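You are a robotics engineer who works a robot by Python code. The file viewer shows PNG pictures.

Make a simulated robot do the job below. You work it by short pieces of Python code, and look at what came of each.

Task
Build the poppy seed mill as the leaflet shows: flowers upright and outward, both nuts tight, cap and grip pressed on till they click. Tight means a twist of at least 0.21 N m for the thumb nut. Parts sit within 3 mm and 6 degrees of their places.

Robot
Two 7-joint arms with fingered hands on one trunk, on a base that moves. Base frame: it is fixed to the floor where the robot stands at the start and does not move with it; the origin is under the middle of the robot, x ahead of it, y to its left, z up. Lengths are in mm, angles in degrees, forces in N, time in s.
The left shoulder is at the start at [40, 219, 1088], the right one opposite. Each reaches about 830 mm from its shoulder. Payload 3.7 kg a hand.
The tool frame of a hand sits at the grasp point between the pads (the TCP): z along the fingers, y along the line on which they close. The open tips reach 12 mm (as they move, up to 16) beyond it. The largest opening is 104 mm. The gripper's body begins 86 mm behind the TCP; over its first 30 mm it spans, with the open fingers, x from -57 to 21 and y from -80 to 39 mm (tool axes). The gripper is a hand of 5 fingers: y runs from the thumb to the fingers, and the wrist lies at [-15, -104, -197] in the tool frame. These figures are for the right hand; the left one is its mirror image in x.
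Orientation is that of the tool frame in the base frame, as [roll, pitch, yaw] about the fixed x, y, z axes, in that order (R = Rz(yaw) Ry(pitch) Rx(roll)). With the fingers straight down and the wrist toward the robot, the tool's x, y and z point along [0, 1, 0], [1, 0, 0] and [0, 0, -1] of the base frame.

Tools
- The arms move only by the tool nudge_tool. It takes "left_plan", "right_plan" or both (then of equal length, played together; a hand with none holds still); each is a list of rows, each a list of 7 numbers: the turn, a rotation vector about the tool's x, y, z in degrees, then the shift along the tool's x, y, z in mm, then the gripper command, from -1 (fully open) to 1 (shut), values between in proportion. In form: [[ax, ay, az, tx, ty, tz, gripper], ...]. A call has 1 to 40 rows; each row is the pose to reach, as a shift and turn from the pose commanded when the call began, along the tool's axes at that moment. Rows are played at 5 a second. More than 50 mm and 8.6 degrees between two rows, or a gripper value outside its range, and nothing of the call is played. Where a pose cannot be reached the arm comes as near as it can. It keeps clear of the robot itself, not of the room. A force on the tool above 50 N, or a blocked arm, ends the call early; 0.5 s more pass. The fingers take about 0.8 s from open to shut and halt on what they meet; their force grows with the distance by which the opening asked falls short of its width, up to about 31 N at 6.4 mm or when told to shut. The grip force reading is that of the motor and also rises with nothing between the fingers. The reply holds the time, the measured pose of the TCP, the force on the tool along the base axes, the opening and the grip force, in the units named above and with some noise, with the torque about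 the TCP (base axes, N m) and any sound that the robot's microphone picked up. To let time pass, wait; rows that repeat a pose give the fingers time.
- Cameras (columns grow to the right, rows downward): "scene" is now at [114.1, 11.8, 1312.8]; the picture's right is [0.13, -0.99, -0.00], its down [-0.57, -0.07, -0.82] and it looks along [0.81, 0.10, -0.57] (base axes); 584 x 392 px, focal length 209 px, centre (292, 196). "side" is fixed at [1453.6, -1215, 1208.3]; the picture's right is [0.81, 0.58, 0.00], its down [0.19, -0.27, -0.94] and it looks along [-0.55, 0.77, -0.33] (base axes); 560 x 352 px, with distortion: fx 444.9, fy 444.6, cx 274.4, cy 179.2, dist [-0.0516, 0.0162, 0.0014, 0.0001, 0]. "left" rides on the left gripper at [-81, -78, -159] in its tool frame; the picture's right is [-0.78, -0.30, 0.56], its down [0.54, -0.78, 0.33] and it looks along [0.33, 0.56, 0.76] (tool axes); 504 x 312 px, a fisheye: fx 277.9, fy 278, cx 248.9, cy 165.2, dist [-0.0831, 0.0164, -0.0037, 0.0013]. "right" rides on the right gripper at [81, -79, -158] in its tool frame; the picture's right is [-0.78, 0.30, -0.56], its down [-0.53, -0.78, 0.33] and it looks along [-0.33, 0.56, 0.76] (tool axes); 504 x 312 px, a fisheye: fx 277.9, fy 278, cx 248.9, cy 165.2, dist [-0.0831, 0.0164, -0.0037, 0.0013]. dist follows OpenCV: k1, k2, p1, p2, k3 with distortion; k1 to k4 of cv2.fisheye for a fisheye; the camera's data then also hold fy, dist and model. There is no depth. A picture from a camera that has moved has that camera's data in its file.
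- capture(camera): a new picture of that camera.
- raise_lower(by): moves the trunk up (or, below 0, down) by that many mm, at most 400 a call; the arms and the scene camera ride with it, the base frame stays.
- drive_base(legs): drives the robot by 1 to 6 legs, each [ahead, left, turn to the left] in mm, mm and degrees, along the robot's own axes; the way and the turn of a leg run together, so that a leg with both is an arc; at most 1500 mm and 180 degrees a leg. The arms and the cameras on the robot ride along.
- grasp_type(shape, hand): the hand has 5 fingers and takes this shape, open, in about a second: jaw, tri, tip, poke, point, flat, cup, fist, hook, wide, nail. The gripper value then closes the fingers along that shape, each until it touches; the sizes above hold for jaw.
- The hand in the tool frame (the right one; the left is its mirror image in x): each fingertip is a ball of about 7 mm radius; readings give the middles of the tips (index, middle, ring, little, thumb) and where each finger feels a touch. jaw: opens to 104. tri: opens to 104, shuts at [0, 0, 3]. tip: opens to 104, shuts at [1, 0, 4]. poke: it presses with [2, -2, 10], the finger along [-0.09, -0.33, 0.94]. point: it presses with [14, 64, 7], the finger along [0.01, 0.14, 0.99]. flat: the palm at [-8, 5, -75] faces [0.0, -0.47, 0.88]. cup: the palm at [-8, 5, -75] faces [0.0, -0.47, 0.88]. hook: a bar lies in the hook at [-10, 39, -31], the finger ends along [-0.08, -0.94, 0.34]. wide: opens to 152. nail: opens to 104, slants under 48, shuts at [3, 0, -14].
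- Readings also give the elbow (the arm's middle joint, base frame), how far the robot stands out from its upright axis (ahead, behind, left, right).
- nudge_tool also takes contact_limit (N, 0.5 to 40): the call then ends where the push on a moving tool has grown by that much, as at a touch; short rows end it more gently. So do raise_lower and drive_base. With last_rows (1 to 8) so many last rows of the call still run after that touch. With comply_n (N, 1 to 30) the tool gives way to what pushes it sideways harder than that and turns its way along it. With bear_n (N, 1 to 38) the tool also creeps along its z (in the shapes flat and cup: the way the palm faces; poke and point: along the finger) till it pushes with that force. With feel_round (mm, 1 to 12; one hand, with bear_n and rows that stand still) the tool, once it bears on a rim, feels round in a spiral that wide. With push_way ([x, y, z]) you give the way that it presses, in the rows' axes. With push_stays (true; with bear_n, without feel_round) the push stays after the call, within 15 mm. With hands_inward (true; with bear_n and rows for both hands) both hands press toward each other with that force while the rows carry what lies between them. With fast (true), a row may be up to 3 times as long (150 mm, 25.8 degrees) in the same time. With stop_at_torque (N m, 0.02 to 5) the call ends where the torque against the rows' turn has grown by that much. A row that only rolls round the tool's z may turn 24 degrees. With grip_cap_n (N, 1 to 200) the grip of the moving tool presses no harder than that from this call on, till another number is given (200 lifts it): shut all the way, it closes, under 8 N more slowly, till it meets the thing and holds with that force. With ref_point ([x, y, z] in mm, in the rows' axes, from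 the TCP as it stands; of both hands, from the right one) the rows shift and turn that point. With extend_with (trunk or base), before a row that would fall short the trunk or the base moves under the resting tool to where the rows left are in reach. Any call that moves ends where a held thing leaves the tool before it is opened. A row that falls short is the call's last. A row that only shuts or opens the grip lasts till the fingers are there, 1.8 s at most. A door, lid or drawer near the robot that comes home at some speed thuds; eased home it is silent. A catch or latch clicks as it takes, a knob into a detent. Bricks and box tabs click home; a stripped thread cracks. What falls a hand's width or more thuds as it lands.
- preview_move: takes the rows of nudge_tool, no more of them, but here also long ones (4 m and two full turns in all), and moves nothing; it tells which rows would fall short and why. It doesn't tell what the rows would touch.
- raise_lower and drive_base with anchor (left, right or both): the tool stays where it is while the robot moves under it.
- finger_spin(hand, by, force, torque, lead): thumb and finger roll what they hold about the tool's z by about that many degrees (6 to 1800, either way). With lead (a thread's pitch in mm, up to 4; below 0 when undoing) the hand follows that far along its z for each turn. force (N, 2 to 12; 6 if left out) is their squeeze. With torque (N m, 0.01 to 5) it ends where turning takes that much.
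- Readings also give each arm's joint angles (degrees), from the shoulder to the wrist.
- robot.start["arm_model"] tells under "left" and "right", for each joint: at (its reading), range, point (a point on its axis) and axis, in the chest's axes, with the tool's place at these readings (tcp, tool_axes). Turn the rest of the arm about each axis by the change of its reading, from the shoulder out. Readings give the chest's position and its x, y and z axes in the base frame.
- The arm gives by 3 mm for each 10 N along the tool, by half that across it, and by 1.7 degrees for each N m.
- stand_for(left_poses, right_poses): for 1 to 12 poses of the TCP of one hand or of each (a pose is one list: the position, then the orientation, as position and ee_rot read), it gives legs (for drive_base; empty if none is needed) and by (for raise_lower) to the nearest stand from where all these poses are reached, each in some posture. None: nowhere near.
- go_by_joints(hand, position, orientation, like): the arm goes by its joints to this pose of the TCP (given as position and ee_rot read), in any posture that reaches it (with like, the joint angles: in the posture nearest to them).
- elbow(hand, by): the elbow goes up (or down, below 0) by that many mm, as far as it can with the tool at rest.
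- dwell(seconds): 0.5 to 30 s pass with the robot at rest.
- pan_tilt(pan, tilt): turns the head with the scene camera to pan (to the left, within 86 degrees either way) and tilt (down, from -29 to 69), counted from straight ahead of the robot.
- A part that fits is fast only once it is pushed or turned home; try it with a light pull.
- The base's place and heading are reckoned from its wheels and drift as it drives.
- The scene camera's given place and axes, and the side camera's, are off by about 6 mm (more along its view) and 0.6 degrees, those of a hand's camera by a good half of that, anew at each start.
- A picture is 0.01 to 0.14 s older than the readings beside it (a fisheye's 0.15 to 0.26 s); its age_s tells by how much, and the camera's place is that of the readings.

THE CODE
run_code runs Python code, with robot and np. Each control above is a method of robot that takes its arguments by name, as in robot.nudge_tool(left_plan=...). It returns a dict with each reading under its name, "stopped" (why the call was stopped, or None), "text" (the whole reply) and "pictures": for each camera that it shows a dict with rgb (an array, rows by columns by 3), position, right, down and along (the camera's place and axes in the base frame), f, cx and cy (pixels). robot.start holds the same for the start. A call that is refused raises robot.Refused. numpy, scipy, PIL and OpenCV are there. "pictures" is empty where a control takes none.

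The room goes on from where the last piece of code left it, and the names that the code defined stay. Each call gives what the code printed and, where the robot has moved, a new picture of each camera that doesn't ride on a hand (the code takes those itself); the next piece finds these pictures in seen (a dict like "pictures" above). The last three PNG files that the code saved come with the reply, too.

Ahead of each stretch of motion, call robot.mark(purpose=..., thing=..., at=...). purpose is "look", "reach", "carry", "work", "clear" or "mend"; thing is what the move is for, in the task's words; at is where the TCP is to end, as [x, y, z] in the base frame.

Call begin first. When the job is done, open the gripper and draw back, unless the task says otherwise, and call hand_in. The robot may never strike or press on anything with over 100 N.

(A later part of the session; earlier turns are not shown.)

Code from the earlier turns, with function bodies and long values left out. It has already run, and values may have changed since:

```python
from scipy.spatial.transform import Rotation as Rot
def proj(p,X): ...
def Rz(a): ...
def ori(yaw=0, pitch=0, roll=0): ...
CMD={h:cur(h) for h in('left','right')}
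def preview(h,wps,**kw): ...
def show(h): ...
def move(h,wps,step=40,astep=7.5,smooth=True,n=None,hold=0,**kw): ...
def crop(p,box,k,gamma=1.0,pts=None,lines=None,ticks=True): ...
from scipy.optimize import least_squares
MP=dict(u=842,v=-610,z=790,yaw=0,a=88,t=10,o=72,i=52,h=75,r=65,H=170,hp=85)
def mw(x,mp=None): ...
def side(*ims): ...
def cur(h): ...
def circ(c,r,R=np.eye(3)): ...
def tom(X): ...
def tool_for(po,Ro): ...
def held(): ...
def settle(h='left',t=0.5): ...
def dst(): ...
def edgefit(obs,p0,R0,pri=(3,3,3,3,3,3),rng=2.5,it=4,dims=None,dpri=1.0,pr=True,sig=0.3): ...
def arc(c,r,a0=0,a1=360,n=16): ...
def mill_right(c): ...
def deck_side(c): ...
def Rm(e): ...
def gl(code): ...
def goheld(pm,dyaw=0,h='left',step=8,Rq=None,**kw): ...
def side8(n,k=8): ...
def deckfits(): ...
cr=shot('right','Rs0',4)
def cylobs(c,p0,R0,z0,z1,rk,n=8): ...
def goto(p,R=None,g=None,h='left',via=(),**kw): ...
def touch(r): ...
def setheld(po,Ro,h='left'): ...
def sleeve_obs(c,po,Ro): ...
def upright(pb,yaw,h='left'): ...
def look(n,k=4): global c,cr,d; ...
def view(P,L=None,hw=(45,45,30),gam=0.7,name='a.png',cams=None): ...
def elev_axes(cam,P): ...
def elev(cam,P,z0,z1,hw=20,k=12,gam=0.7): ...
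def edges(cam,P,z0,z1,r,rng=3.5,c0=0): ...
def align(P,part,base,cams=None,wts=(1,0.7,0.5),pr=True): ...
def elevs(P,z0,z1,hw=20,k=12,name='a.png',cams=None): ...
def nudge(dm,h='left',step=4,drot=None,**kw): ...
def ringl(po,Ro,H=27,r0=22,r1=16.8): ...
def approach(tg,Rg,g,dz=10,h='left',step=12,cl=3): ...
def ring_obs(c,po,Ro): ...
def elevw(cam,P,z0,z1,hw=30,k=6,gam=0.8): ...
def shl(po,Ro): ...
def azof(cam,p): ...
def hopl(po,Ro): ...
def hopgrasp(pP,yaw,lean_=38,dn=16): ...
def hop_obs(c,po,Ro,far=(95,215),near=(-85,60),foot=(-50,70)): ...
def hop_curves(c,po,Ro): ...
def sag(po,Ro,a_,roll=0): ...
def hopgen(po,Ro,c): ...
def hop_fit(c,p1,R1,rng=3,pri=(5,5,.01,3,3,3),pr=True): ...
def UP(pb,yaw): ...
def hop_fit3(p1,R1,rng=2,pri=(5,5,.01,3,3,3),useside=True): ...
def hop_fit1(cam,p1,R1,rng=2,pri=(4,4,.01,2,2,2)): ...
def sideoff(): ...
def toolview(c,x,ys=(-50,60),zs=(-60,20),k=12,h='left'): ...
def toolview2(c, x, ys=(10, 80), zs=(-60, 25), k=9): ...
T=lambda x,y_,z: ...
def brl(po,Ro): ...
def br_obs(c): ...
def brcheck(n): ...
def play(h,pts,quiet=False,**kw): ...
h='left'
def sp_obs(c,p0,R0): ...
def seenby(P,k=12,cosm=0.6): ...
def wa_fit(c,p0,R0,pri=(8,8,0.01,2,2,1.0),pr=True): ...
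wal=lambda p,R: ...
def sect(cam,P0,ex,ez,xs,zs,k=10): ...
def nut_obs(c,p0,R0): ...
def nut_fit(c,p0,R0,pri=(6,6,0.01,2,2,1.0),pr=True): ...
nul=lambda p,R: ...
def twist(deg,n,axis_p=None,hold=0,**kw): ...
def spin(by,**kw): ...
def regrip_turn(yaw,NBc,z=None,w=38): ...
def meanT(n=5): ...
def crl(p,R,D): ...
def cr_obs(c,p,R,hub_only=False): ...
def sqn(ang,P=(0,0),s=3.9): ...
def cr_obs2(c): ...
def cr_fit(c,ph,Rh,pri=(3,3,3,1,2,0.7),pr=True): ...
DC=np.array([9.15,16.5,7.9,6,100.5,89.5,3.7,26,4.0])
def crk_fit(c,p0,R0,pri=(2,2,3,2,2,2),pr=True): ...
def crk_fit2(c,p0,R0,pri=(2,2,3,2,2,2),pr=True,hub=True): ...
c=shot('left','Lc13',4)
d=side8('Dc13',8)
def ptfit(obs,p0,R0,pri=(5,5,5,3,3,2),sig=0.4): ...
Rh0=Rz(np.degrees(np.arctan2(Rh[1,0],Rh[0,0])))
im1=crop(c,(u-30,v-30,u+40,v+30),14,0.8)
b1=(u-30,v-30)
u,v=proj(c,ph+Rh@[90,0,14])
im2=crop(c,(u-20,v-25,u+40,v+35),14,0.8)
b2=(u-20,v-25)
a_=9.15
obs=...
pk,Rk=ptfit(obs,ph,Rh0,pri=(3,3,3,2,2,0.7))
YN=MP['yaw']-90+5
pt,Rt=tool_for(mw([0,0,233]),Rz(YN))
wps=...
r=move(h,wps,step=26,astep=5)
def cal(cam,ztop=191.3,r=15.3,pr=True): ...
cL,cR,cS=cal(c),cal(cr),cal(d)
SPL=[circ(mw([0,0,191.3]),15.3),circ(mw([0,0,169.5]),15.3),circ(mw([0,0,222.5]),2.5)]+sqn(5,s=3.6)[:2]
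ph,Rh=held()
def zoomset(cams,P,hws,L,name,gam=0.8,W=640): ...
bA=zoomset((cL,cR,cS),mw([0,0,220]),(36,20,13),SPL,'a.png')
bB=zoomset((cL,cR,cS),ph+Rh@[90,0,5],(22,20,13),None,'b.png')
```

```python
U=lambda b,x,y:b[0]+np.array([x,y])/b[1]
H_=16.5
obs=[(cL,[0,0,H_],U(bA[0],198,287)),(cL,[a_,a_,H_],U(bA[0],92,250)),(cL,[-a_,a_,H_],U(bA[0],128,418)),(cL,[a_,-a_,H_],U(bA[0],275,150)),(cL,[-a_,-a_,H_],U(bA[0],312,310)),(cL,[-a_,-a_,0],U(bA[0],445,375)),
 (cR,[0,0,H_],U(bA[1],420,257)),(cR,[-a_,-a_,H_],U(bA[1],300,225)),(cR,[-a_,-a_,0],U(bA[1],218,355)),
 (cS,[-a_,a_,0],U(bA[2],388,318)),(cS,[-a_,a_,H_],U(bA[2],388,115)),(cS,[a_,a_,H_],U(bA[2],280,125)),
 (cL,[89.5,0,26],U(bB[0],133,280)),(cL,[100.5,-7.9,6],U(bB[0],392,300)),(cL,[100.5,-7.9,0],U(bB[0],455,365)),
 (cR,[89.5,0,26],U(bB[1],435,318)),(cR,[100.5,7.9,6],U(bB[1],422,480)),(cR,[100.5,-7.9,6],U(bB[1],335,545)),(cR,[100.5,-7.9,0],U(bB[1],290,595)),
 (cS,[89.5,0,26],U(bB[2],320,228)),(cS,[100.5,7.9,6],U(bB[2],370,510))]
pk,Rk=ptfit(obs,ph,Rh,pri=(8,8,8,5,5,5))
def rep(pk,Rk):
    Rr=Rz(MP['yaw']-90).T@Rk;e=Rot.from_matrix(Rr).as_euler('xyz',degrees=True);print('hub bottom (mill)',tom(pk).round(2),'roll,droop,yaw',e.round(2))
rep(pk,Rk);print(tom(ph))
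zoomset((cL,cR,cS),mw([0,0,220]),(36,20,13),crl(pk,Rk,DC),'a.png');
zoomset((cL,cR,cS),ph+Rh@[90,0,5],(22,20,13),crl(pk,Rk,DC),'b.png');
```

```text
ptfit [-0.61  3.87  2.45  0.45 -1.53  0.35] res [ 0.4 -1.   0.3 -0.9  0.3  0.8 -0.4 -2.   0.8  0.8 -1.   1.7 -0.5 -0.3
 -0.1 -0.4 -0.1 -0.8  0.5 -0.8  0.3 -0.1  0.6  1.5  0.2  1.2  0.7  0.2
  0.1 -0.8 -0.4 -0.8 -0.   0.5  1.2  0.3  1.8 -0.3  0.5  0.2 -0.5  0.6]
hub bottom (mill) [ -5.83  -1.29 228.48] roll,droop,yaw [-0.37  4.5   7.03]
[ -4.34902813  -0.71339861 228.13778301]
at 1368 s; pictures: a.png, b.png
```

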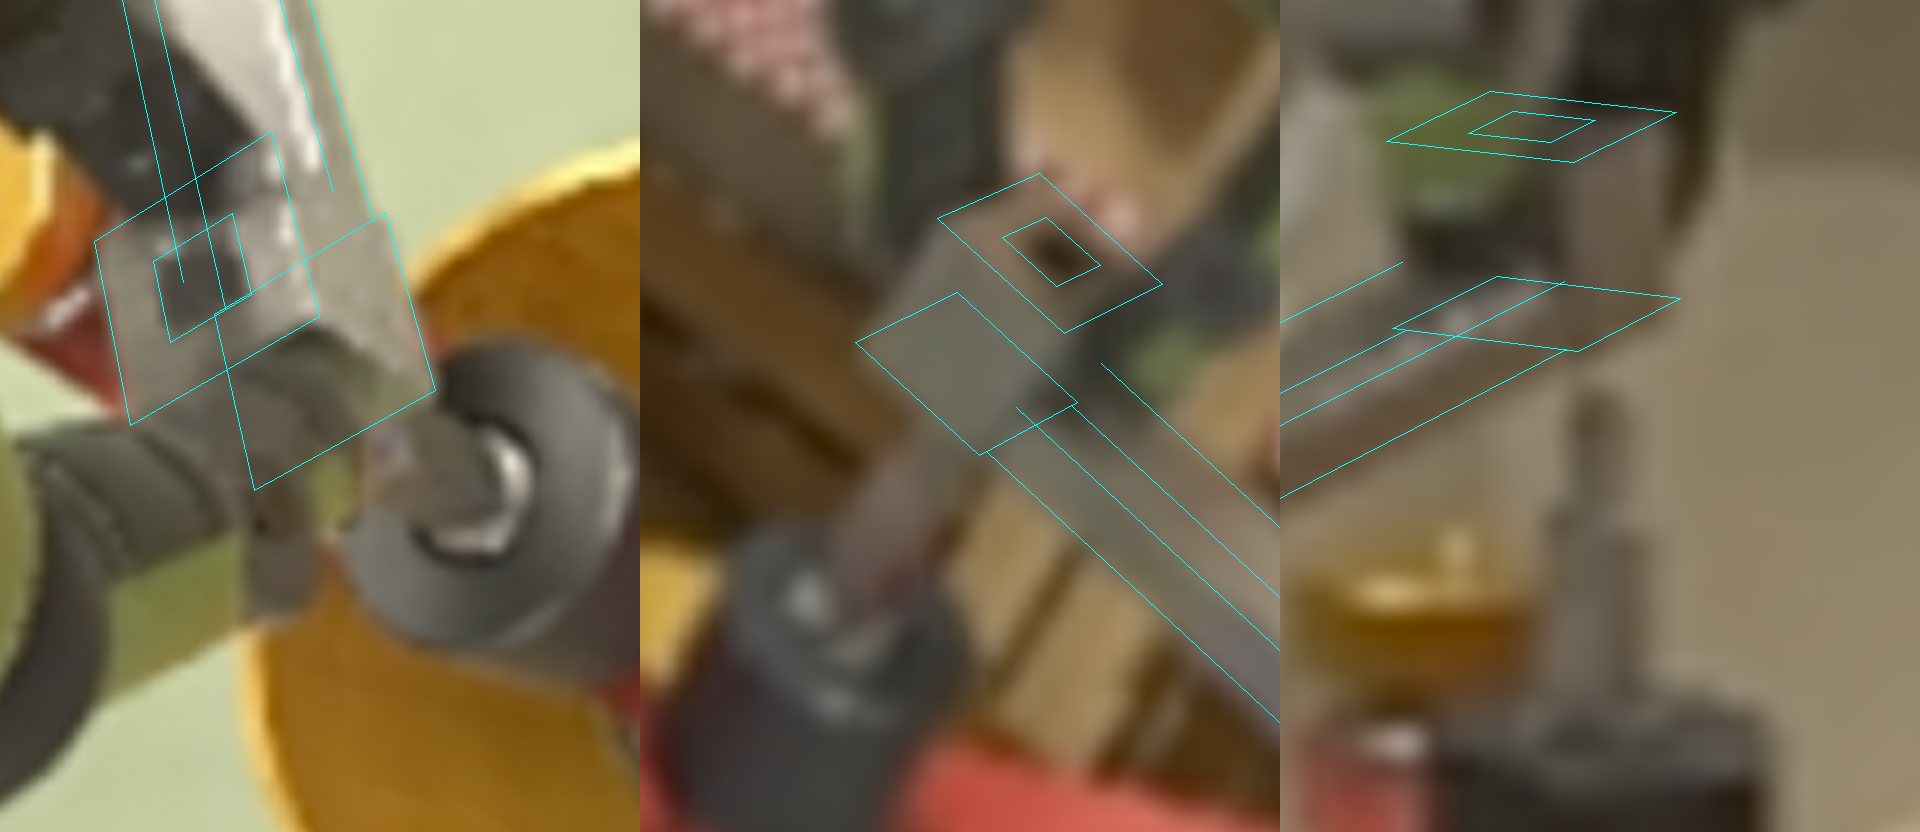

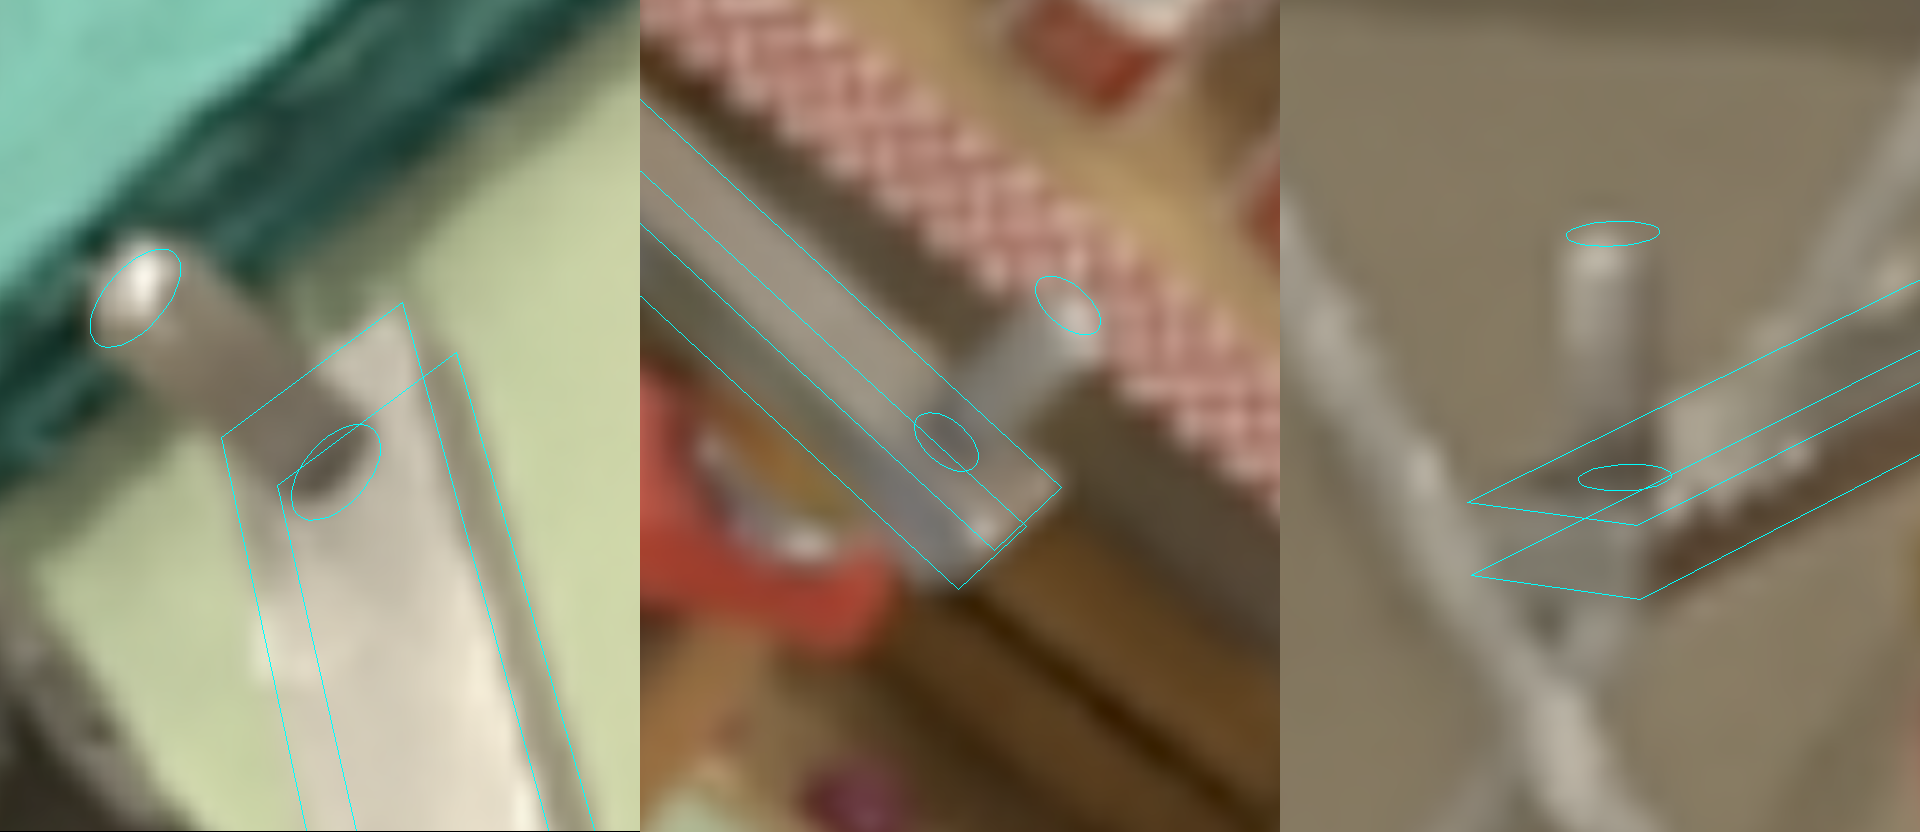

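```python
import inspect
print(pk,Rk,tom(pk))
print(cur(h))
```

```text
[ 828.81776375 -595.23703803 1024.2531975 ] [[-0.06205358  0.99807148  0.00163801]
 [-0.99498801 -0.06173277 -0.07866337]
 [-0.07841055 -0.00651115  0.99689989]] [ -5.83369794  -1.28992988 228.47863241]
(array([ 831.35146831, -594.91740852, 1041.43318895]), array([[ 0.99786082, -0.06304485, -0.01729566],
       [-0.06488675, -0.98737849, -0.14447636],
       [-0.00796887,  0.14528955, -0.98935709]]))
at 1368 s; pictures: none, as the robot has not moved
```

```python
setheld(pk,Rk)
Rt_=Rz(MP['yaw']-90+6)
pt,Rt=tool_for(mw([0,0,227.0]),Rt_)
print(pt,Rot.from_matrix(Rt@cur(h)[1].T).as_rotvec(degrees=True))
r=goto(pt,Rt,step=4,astep=3,hold=1,contact_limit=3)
settle(h,0.5);show(h)
look('c15');cL,cR,cS=cal(c),cal(cr),cal(d)
pk,Rk=held();rep(pk,Rk)
bs=zoomset([cL,cR,cS],mw([0,0,222]),[60,30,16],crl(pk,Rk,DC),'a.png')
bs=zoomset([cL,cR,cS],mw([0,0,222]),[60,30,16],[],'b.png')
```

```text
held [-2.37 -2.02 17.09] axis in tool [-0.001  0.222 -0.975]
[ 837.32479467 -593.41775935 1039.88030378] [-4.51247387 -0.05283037 -1.04372799]
left t 1371.2 pos [ 838.1 -594.1 1038.8] err [-3.7 -0.7 -5.9] rot err [ 0.4  0.2 -0.1] F [-0.7 -0.1 -1. ] T [ 0.07 -0.01 -0.01] w 11.7 gf 13.1 q [66.3, 18.4, -34.0, 61.6, 80.2, -80.5, -45.2]
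left t 1371.9 pos [ 838.  -594.3 1039.1] err [-3.8 -1.  -5.7] rot err [ 0.4  0.2 -0.1] F [ 0.2 -0.8 -1.5] T [ 0.11 -0.04  0.01] w 11.7 gf 12.6 q [66.4, 18.4, -34.1, 61.6, 80.2, -80.5, -45.1]
edgefit [-0.    0.   -0.    1.94 -0.59  1.33] dims [15.49] sd [0.01 0.01 0.01 0.72 1.23 1.94 0.17] mean res [0.38, -0.12, -0.01, 0.03, -0.16]
edgefit [ 0.   -0.   -0.   -0.17  1.13  0.34] dims [15.47] sd [0.01 0.01 0.01 1.6  0.51 1.16 0.15] mean res [0.02, 0.17, 0.11, -0.03, 0.34]
edgefit [ 0.    0.   -0.    0.3   0.4   1.16] dims [15.35] sd [0.01 0.01 0.01 0.87 1.82 0.52 0.15] mean res [-0.06, 0.09, 0.16, 0.14, 0.29]
hub bottom (mill) [  0.72  -0.82 226.29] roll,droop,yaw [-0.42 -0.22  6.33]
at 1373 s; pictures: scene, side, a.png, b.png
```

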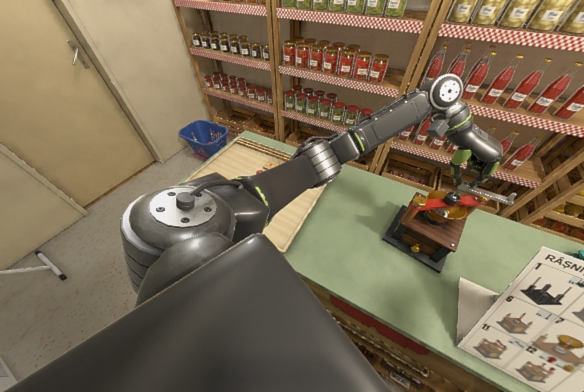

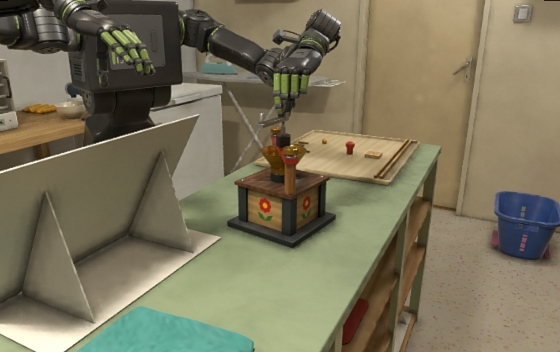

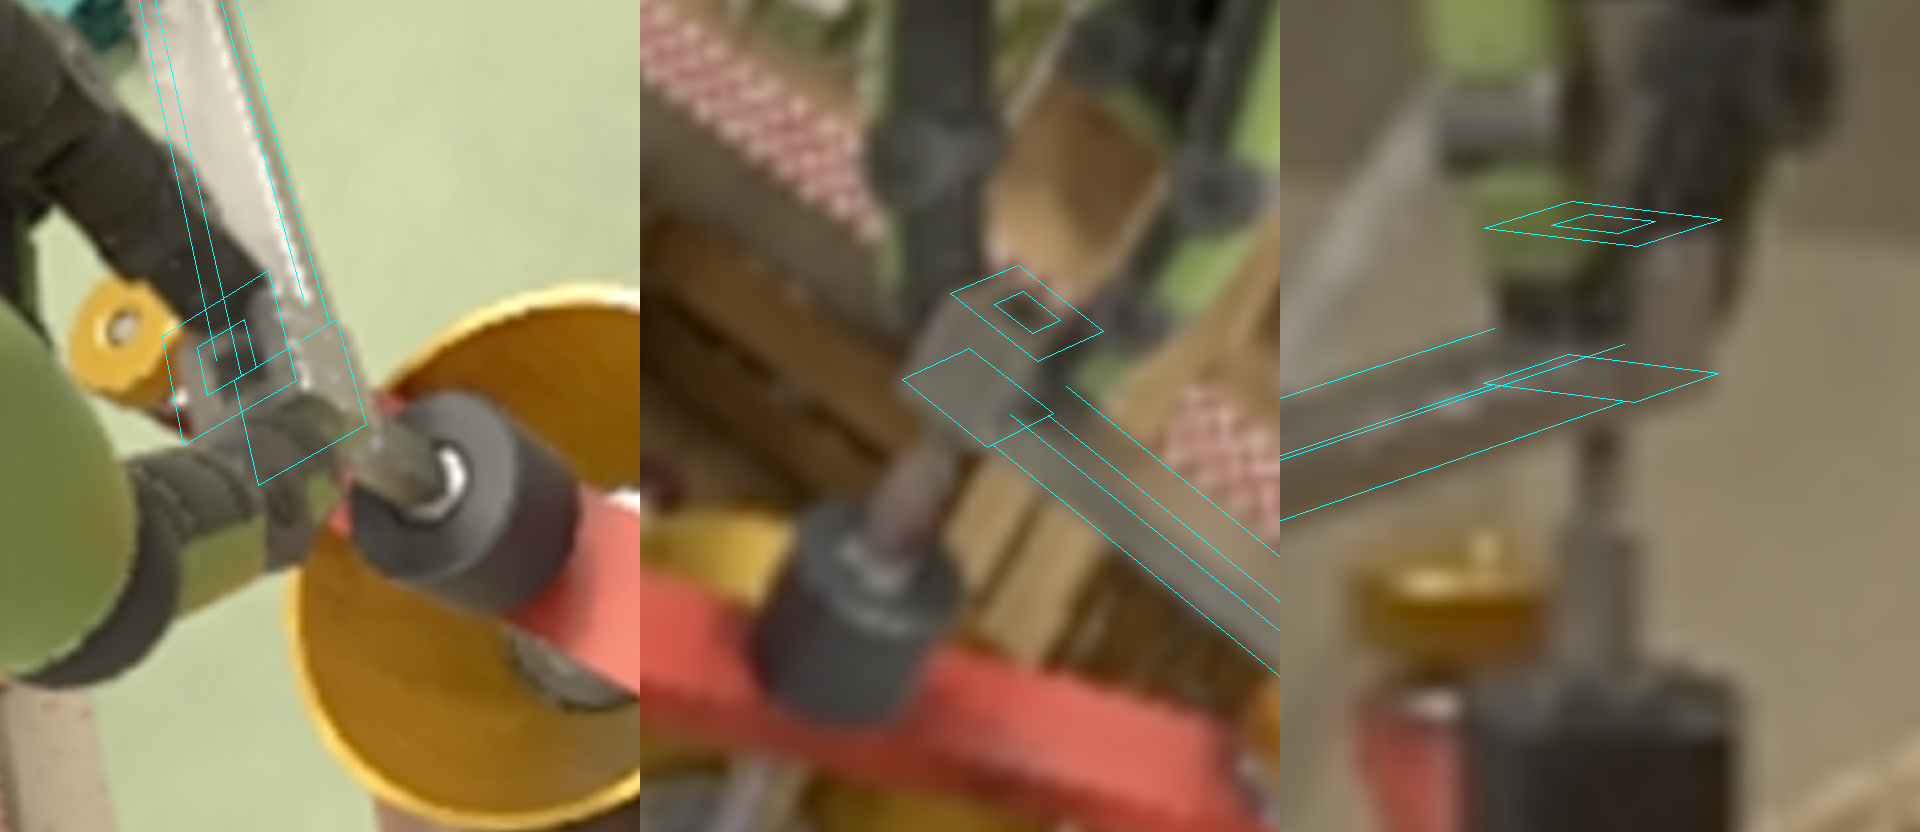

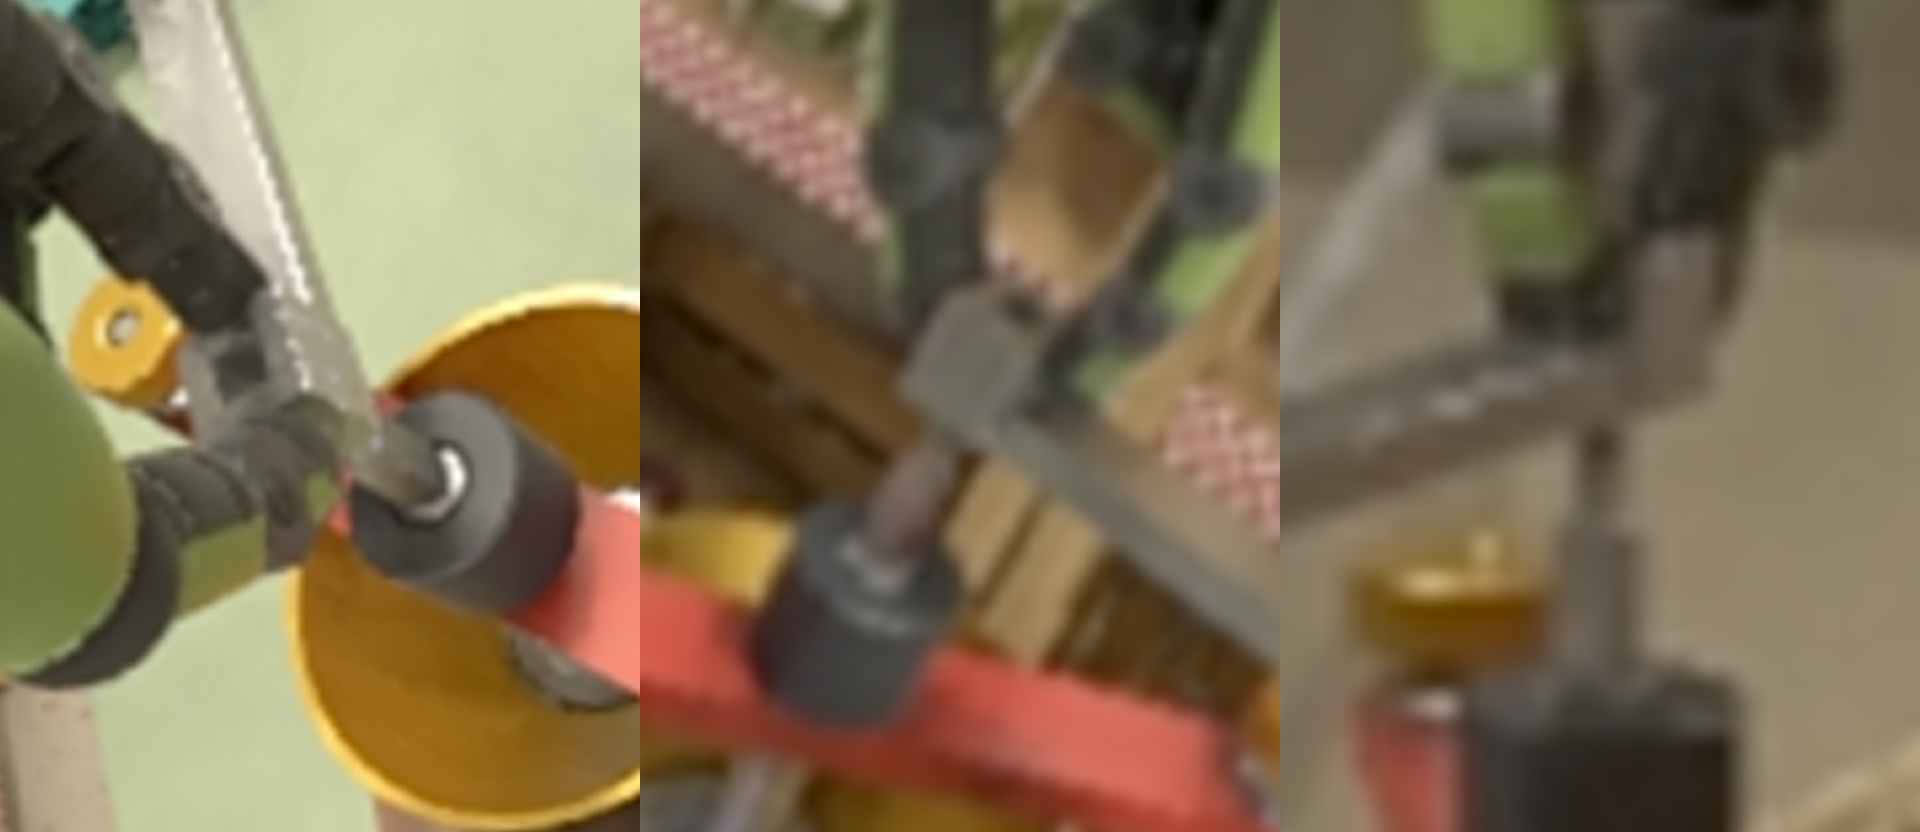

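```python
elevs(mw([0,0,0]),MP['z0']+185 if 'z0' in MP else 980,MP['z0']+250 if 'z0' in MP else 1045,20,14,'a.png',cams=(cL,cR,cS))
for cam in (cL,cR,cS):
    v=tom(cam['position']);print(v.round(0),np.degrees(np.arctan2(v[1],v[0])).round(1))
print(MP)
```

```text
[-90. 104. 379.] 130.9
[-339. -178.  456.] -152.3
[ 544. -757.  414.] -54.3
{'u': np.float64(834.7891901258769), 'v': np.float64(-595.0420566273286), 'z': np.float64(795.774565085199), 'yaw': np.float64(-10.598269693796164), 'a': np.float64(88.81562886096322), 't': np.float64(12.325232207606657), 'o': np.float64(70.5033234873819), 'i': np.float64(48.71828058376176), 'h': np.float64(84.65415446321579), 'r': np.float64(62.9092184662489), 'H': np.float64(185.9322051872229), 'hp': np.float64(95.38700290403642)}
at 1373 s; pictures: a.png
```

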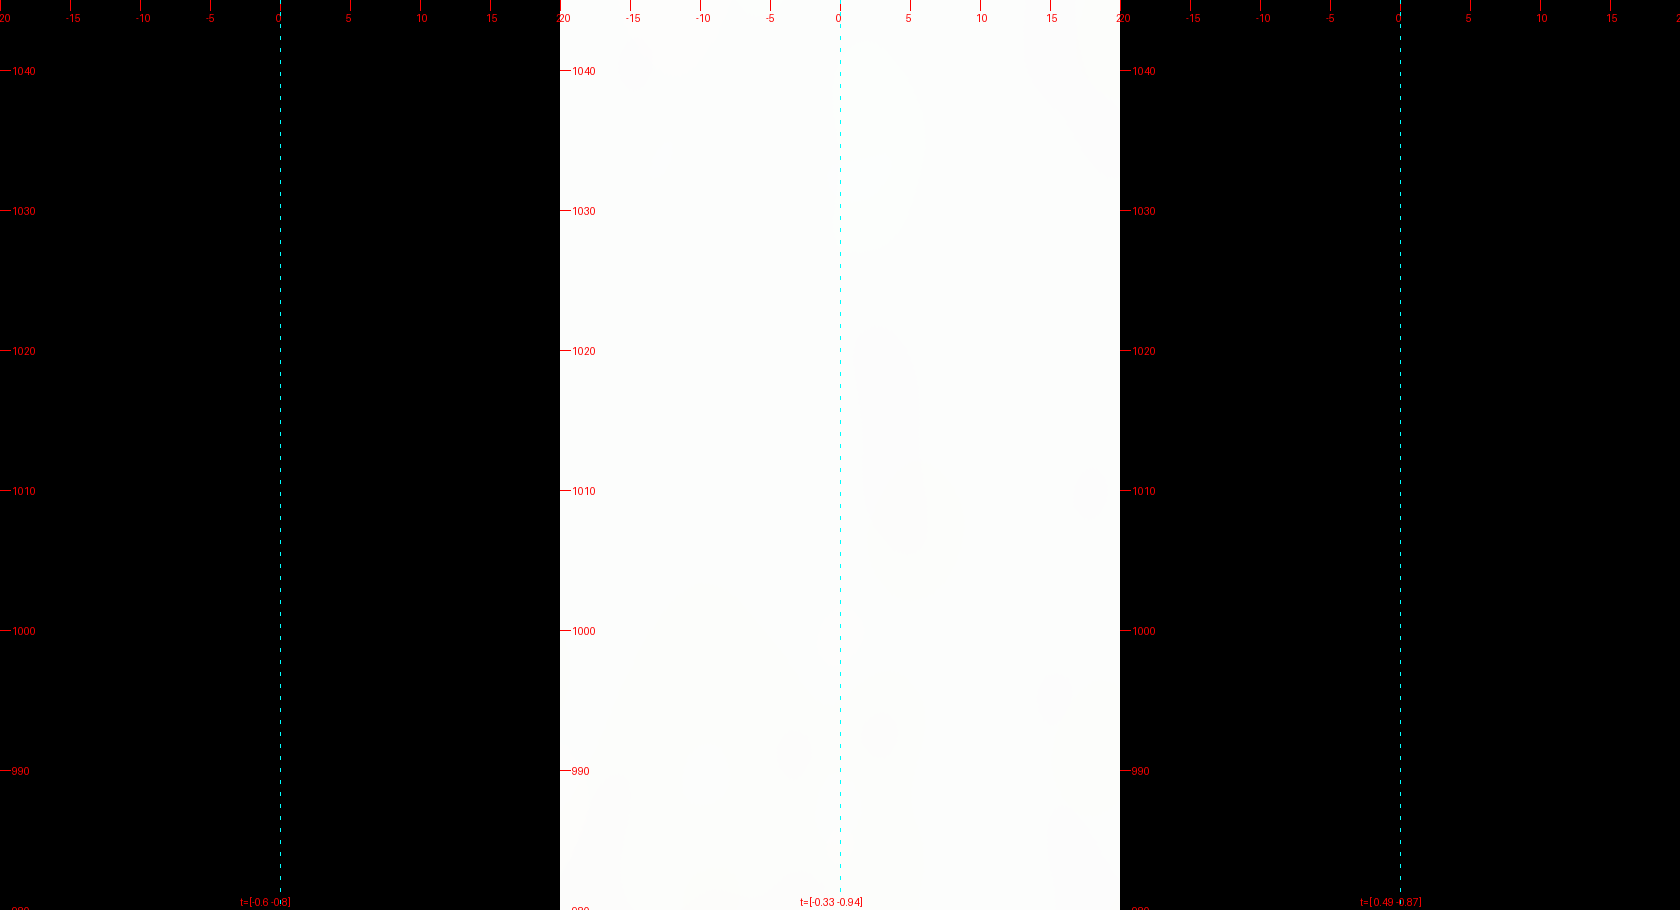

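```python
elevs([0,0],180,260,20,14,'a.png',cams=(cL,cR,cS))
```

```text
at 1373 s; pictures: a.png
```

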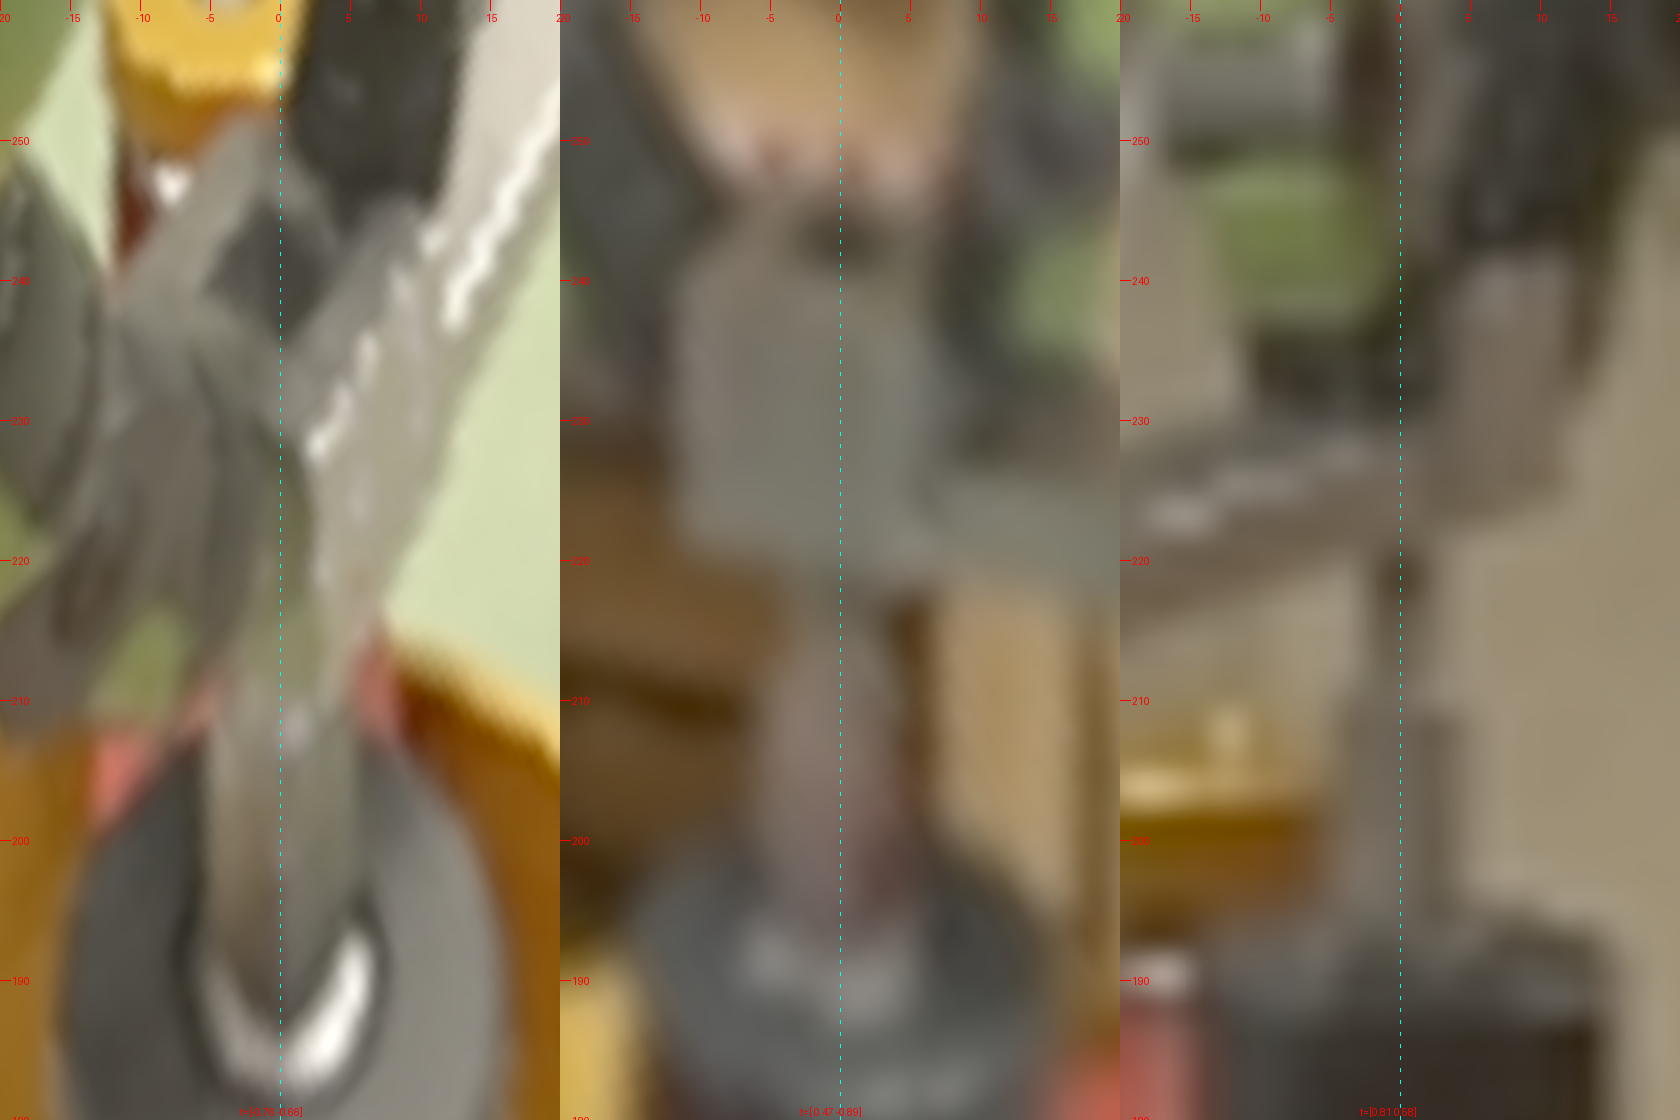

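```python
r=nudge([0,0.2,-12],step=2,contact_limit=2.5,hold=1)
print(r['stopped']);settle(h,0.5);show(h)
look('c16');cL,cR,cS=cal(c,pr=False),cal(cr,pr=False),cal(d,pr=False)
pk,Rk=held();rep(pk,Rk)
elevs([0,0],180,260,20,14,'a.png',cams=(cL,cR,cS))
bs=zoomset([cL,cR,cS],mw([0,0,215]),[60,30,16],crl(pk,Rk,DC),'b.png')
```

```text
left t 1376.8 pos [ 838.1 -594.8 1028.1] err [-3.7 -1.7 -4.6] rot err [0.5 0.1 0. ] F [-0.1 -0.4 -1.1] T [ 0.07 -0.03  0.01] w 11.7 gf 12.9 q [65.3, 18.3, -34.1, 61.6, 80.0, -79.7, -45.9]
None
left t 1377.5 pos [ 838.  -594.8 1028.2] err [-3.8 -1.7 -4.5] rot err [ 0.5  0.1 -0. ] F [-0.  -0.2 -1.9] T [ 0.05  0.   -0.03] w 11.7 gf 13.0 q [65.3, 18.3, -34.1, 61.6, 80.0, -79.7, -45.9]
hub bottom (mill) [  0.9   -1.35 215.38] roll,droop,yaw [-0.28 -0.17  6.4 ]
at 1379 s; pictures: scene, side, a.png, b.png
```

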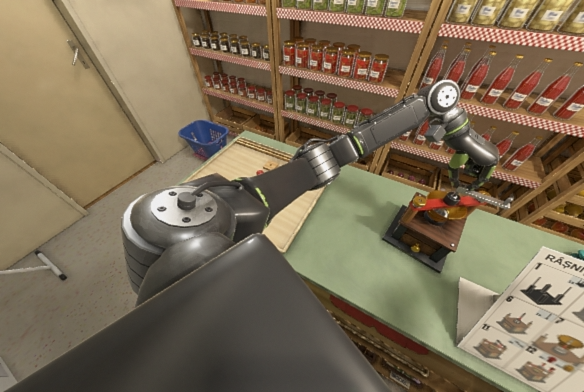

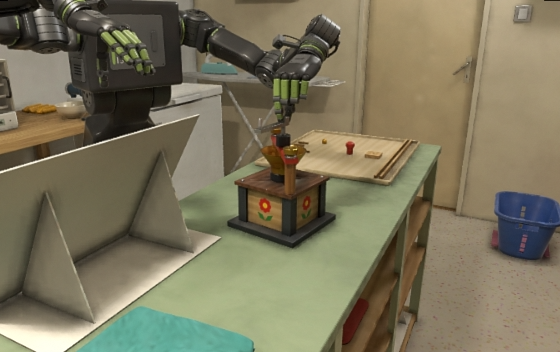

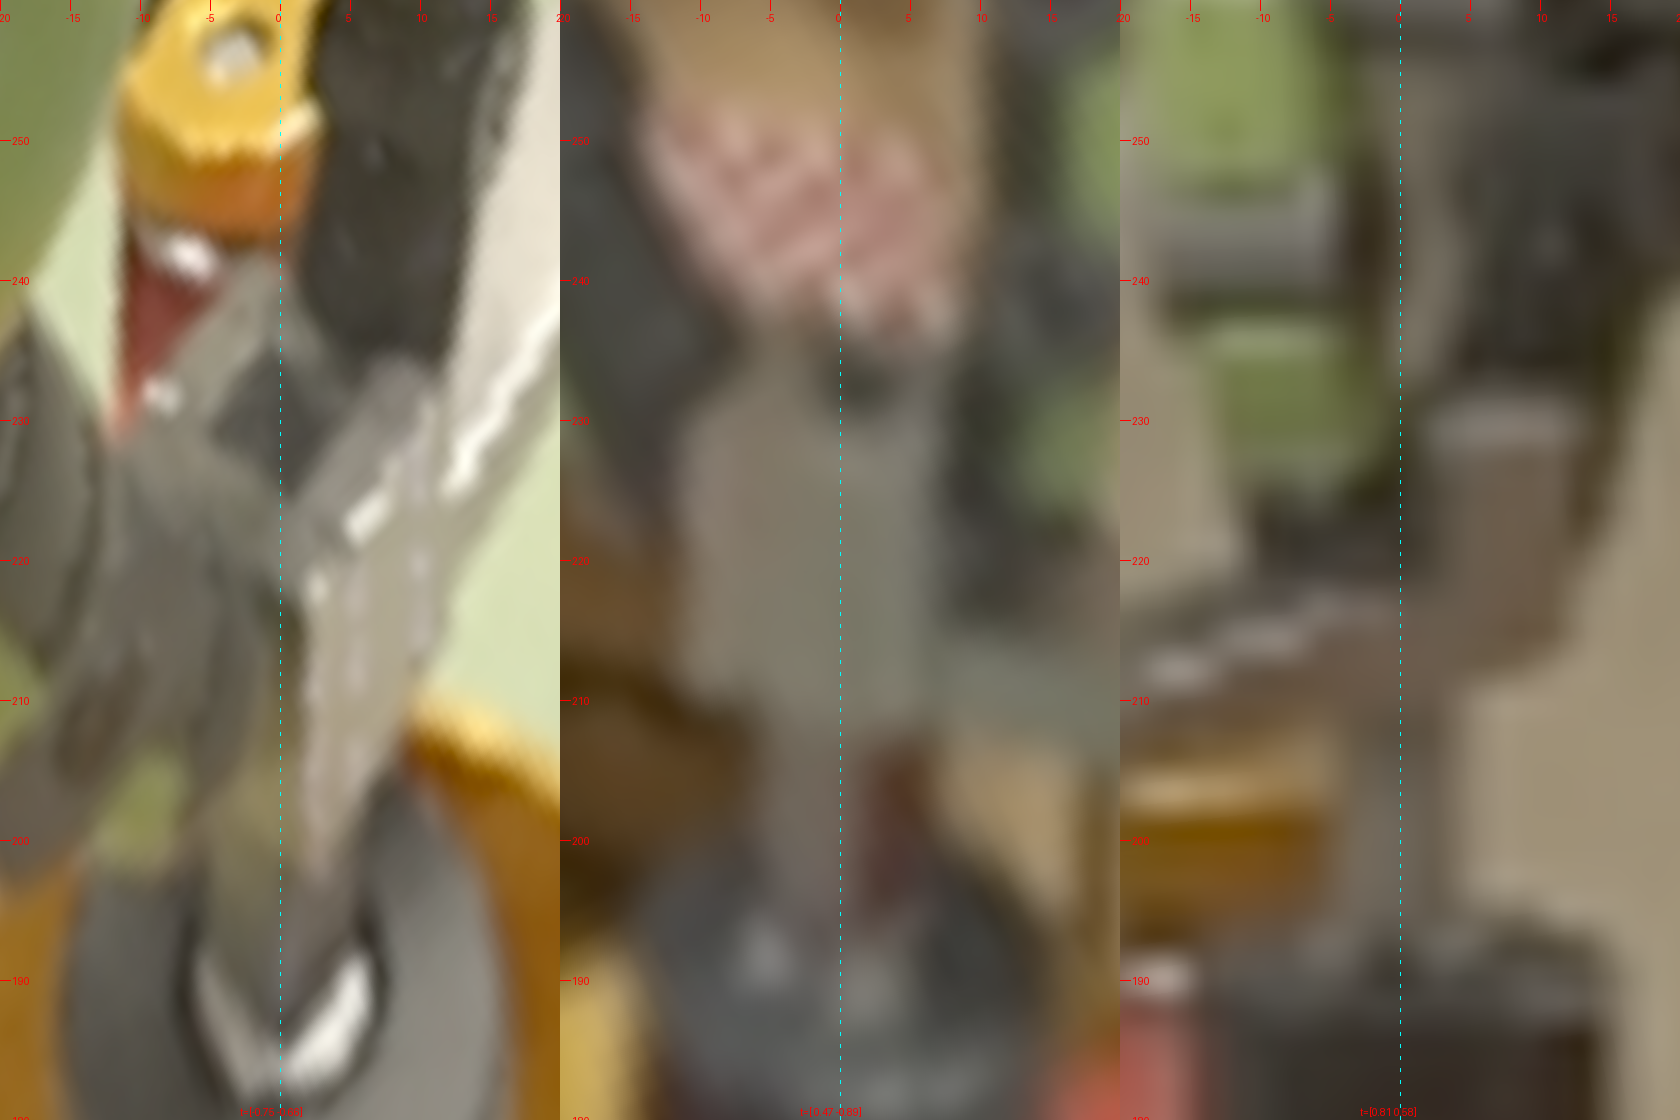

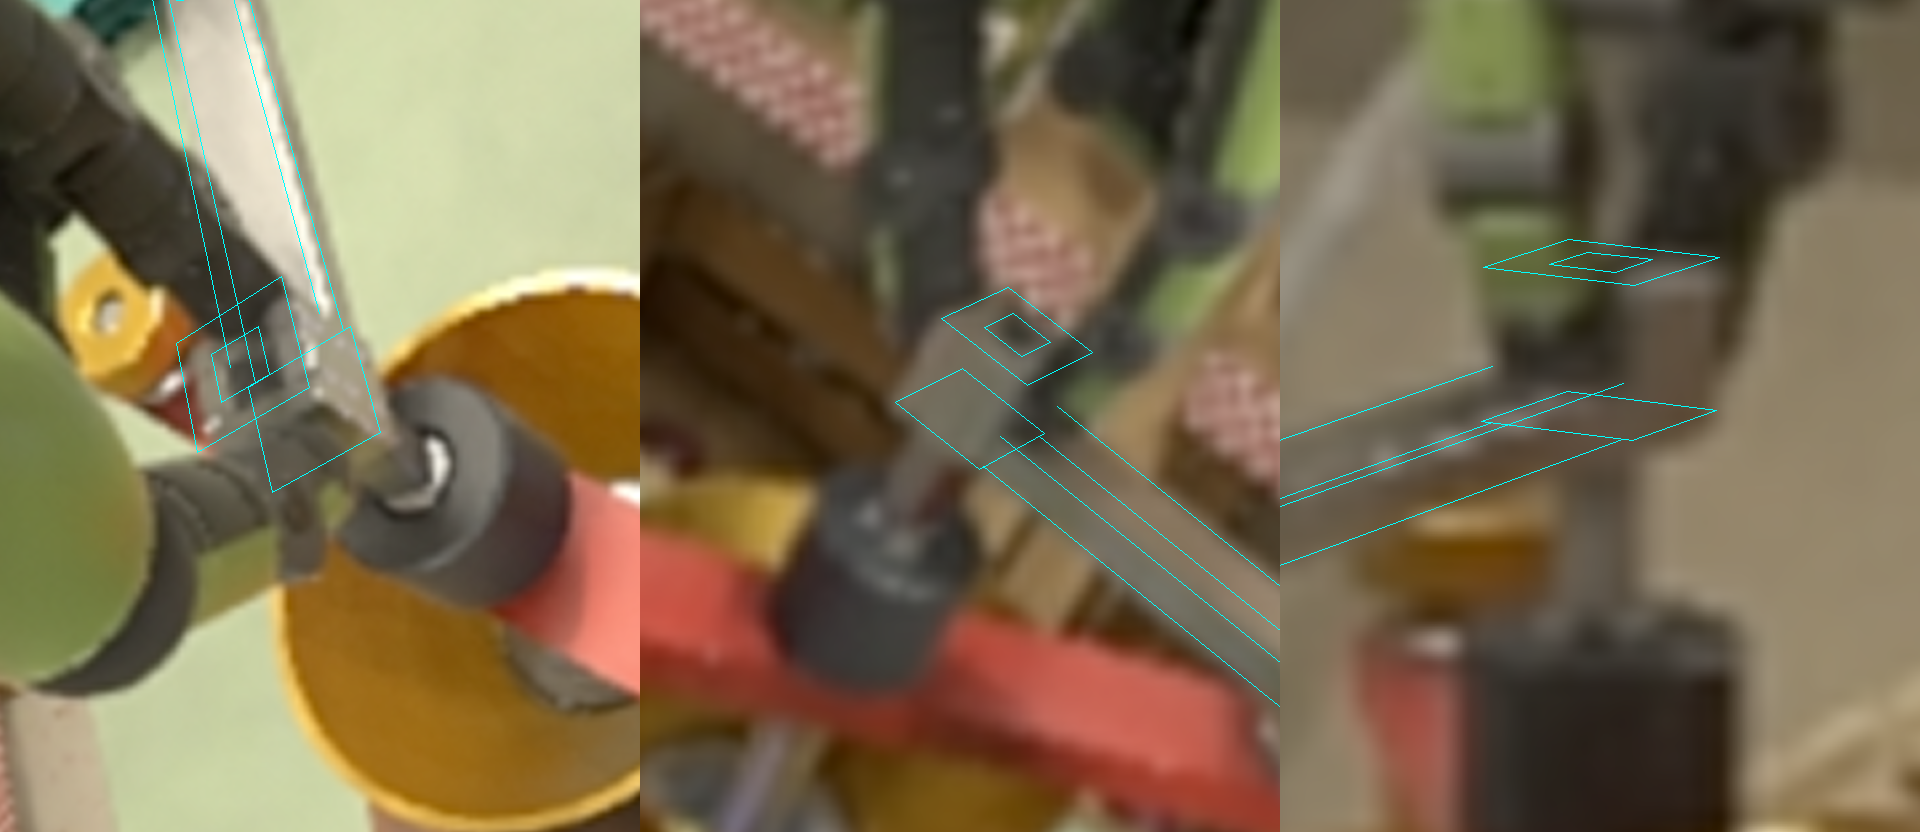

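```python
p,R=CMD[h];Qm=Rz(MP['yaw'])
r=move(h,[(p+Qm@[-0.7,1.2,-1.5],R),(p+Qm@[-0.7,1.4,-12],R)],step=1.5,contact_limit=2.5,hold=1,smooth=False)
print(r['stopped']);settle(h,0.5);show(h)
look('c17');cL,cR,cS=cal(c,pr=False),cal(cr,pr=False),cal(d,pr=False)
pk,Rk=held();rep(pk,Rk)
elevs([0,0],180,260,20,14,'a.png',cams=(cL,cR,cS))
bs=zoomset([cL,cR,cS],mw([0,0,210]),[60,30,16],crl(pk,Rk,DC),'b.png')
```

```text
left t 1382.3 pos [ 836.9 -593.3 1025. ] err [-4.5 -1.6 -0. ] rot err [ 0.6  0.3 -0. ] F [-0.3 -0.  -0.4] T [ 0.11 -0.03  0.03] w 12.6 gf 13.3 q [64.8, 18.5, -34.1, 61.8, 80.0, -79.6, -46.1]
  | stopped in row 6 (left hand): the force on the tool changed by as much as was asked; the commanded pose now lies on the row's line, as far along as the tool got
stopped in row 6 (left hand): the force on the tool changed by as much as was asked; the commanded pose now lies on the row's line, as far along as the tool got
left t 1383.0 pos [ 837.  -593.2 1025.1] err [-4.4 -1.5  0. ] rot err [0.5 0.3 0. ] F [-0.4  0.2  0.1] T [ 0.04 -0.02  0.  ] w 12.6 gf 12.9 q [64.8, 18.5, -34.0, 61.8, 80.0, -79.6, -46.1]
hub bottom (mill) [-5.0000e-01  8.0000e-02  2.1225e+02] roll,droop,yaw [-0.51 -0.11  6.42]
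at 1384 s; pictures: scene, side, a.png, b.png
```

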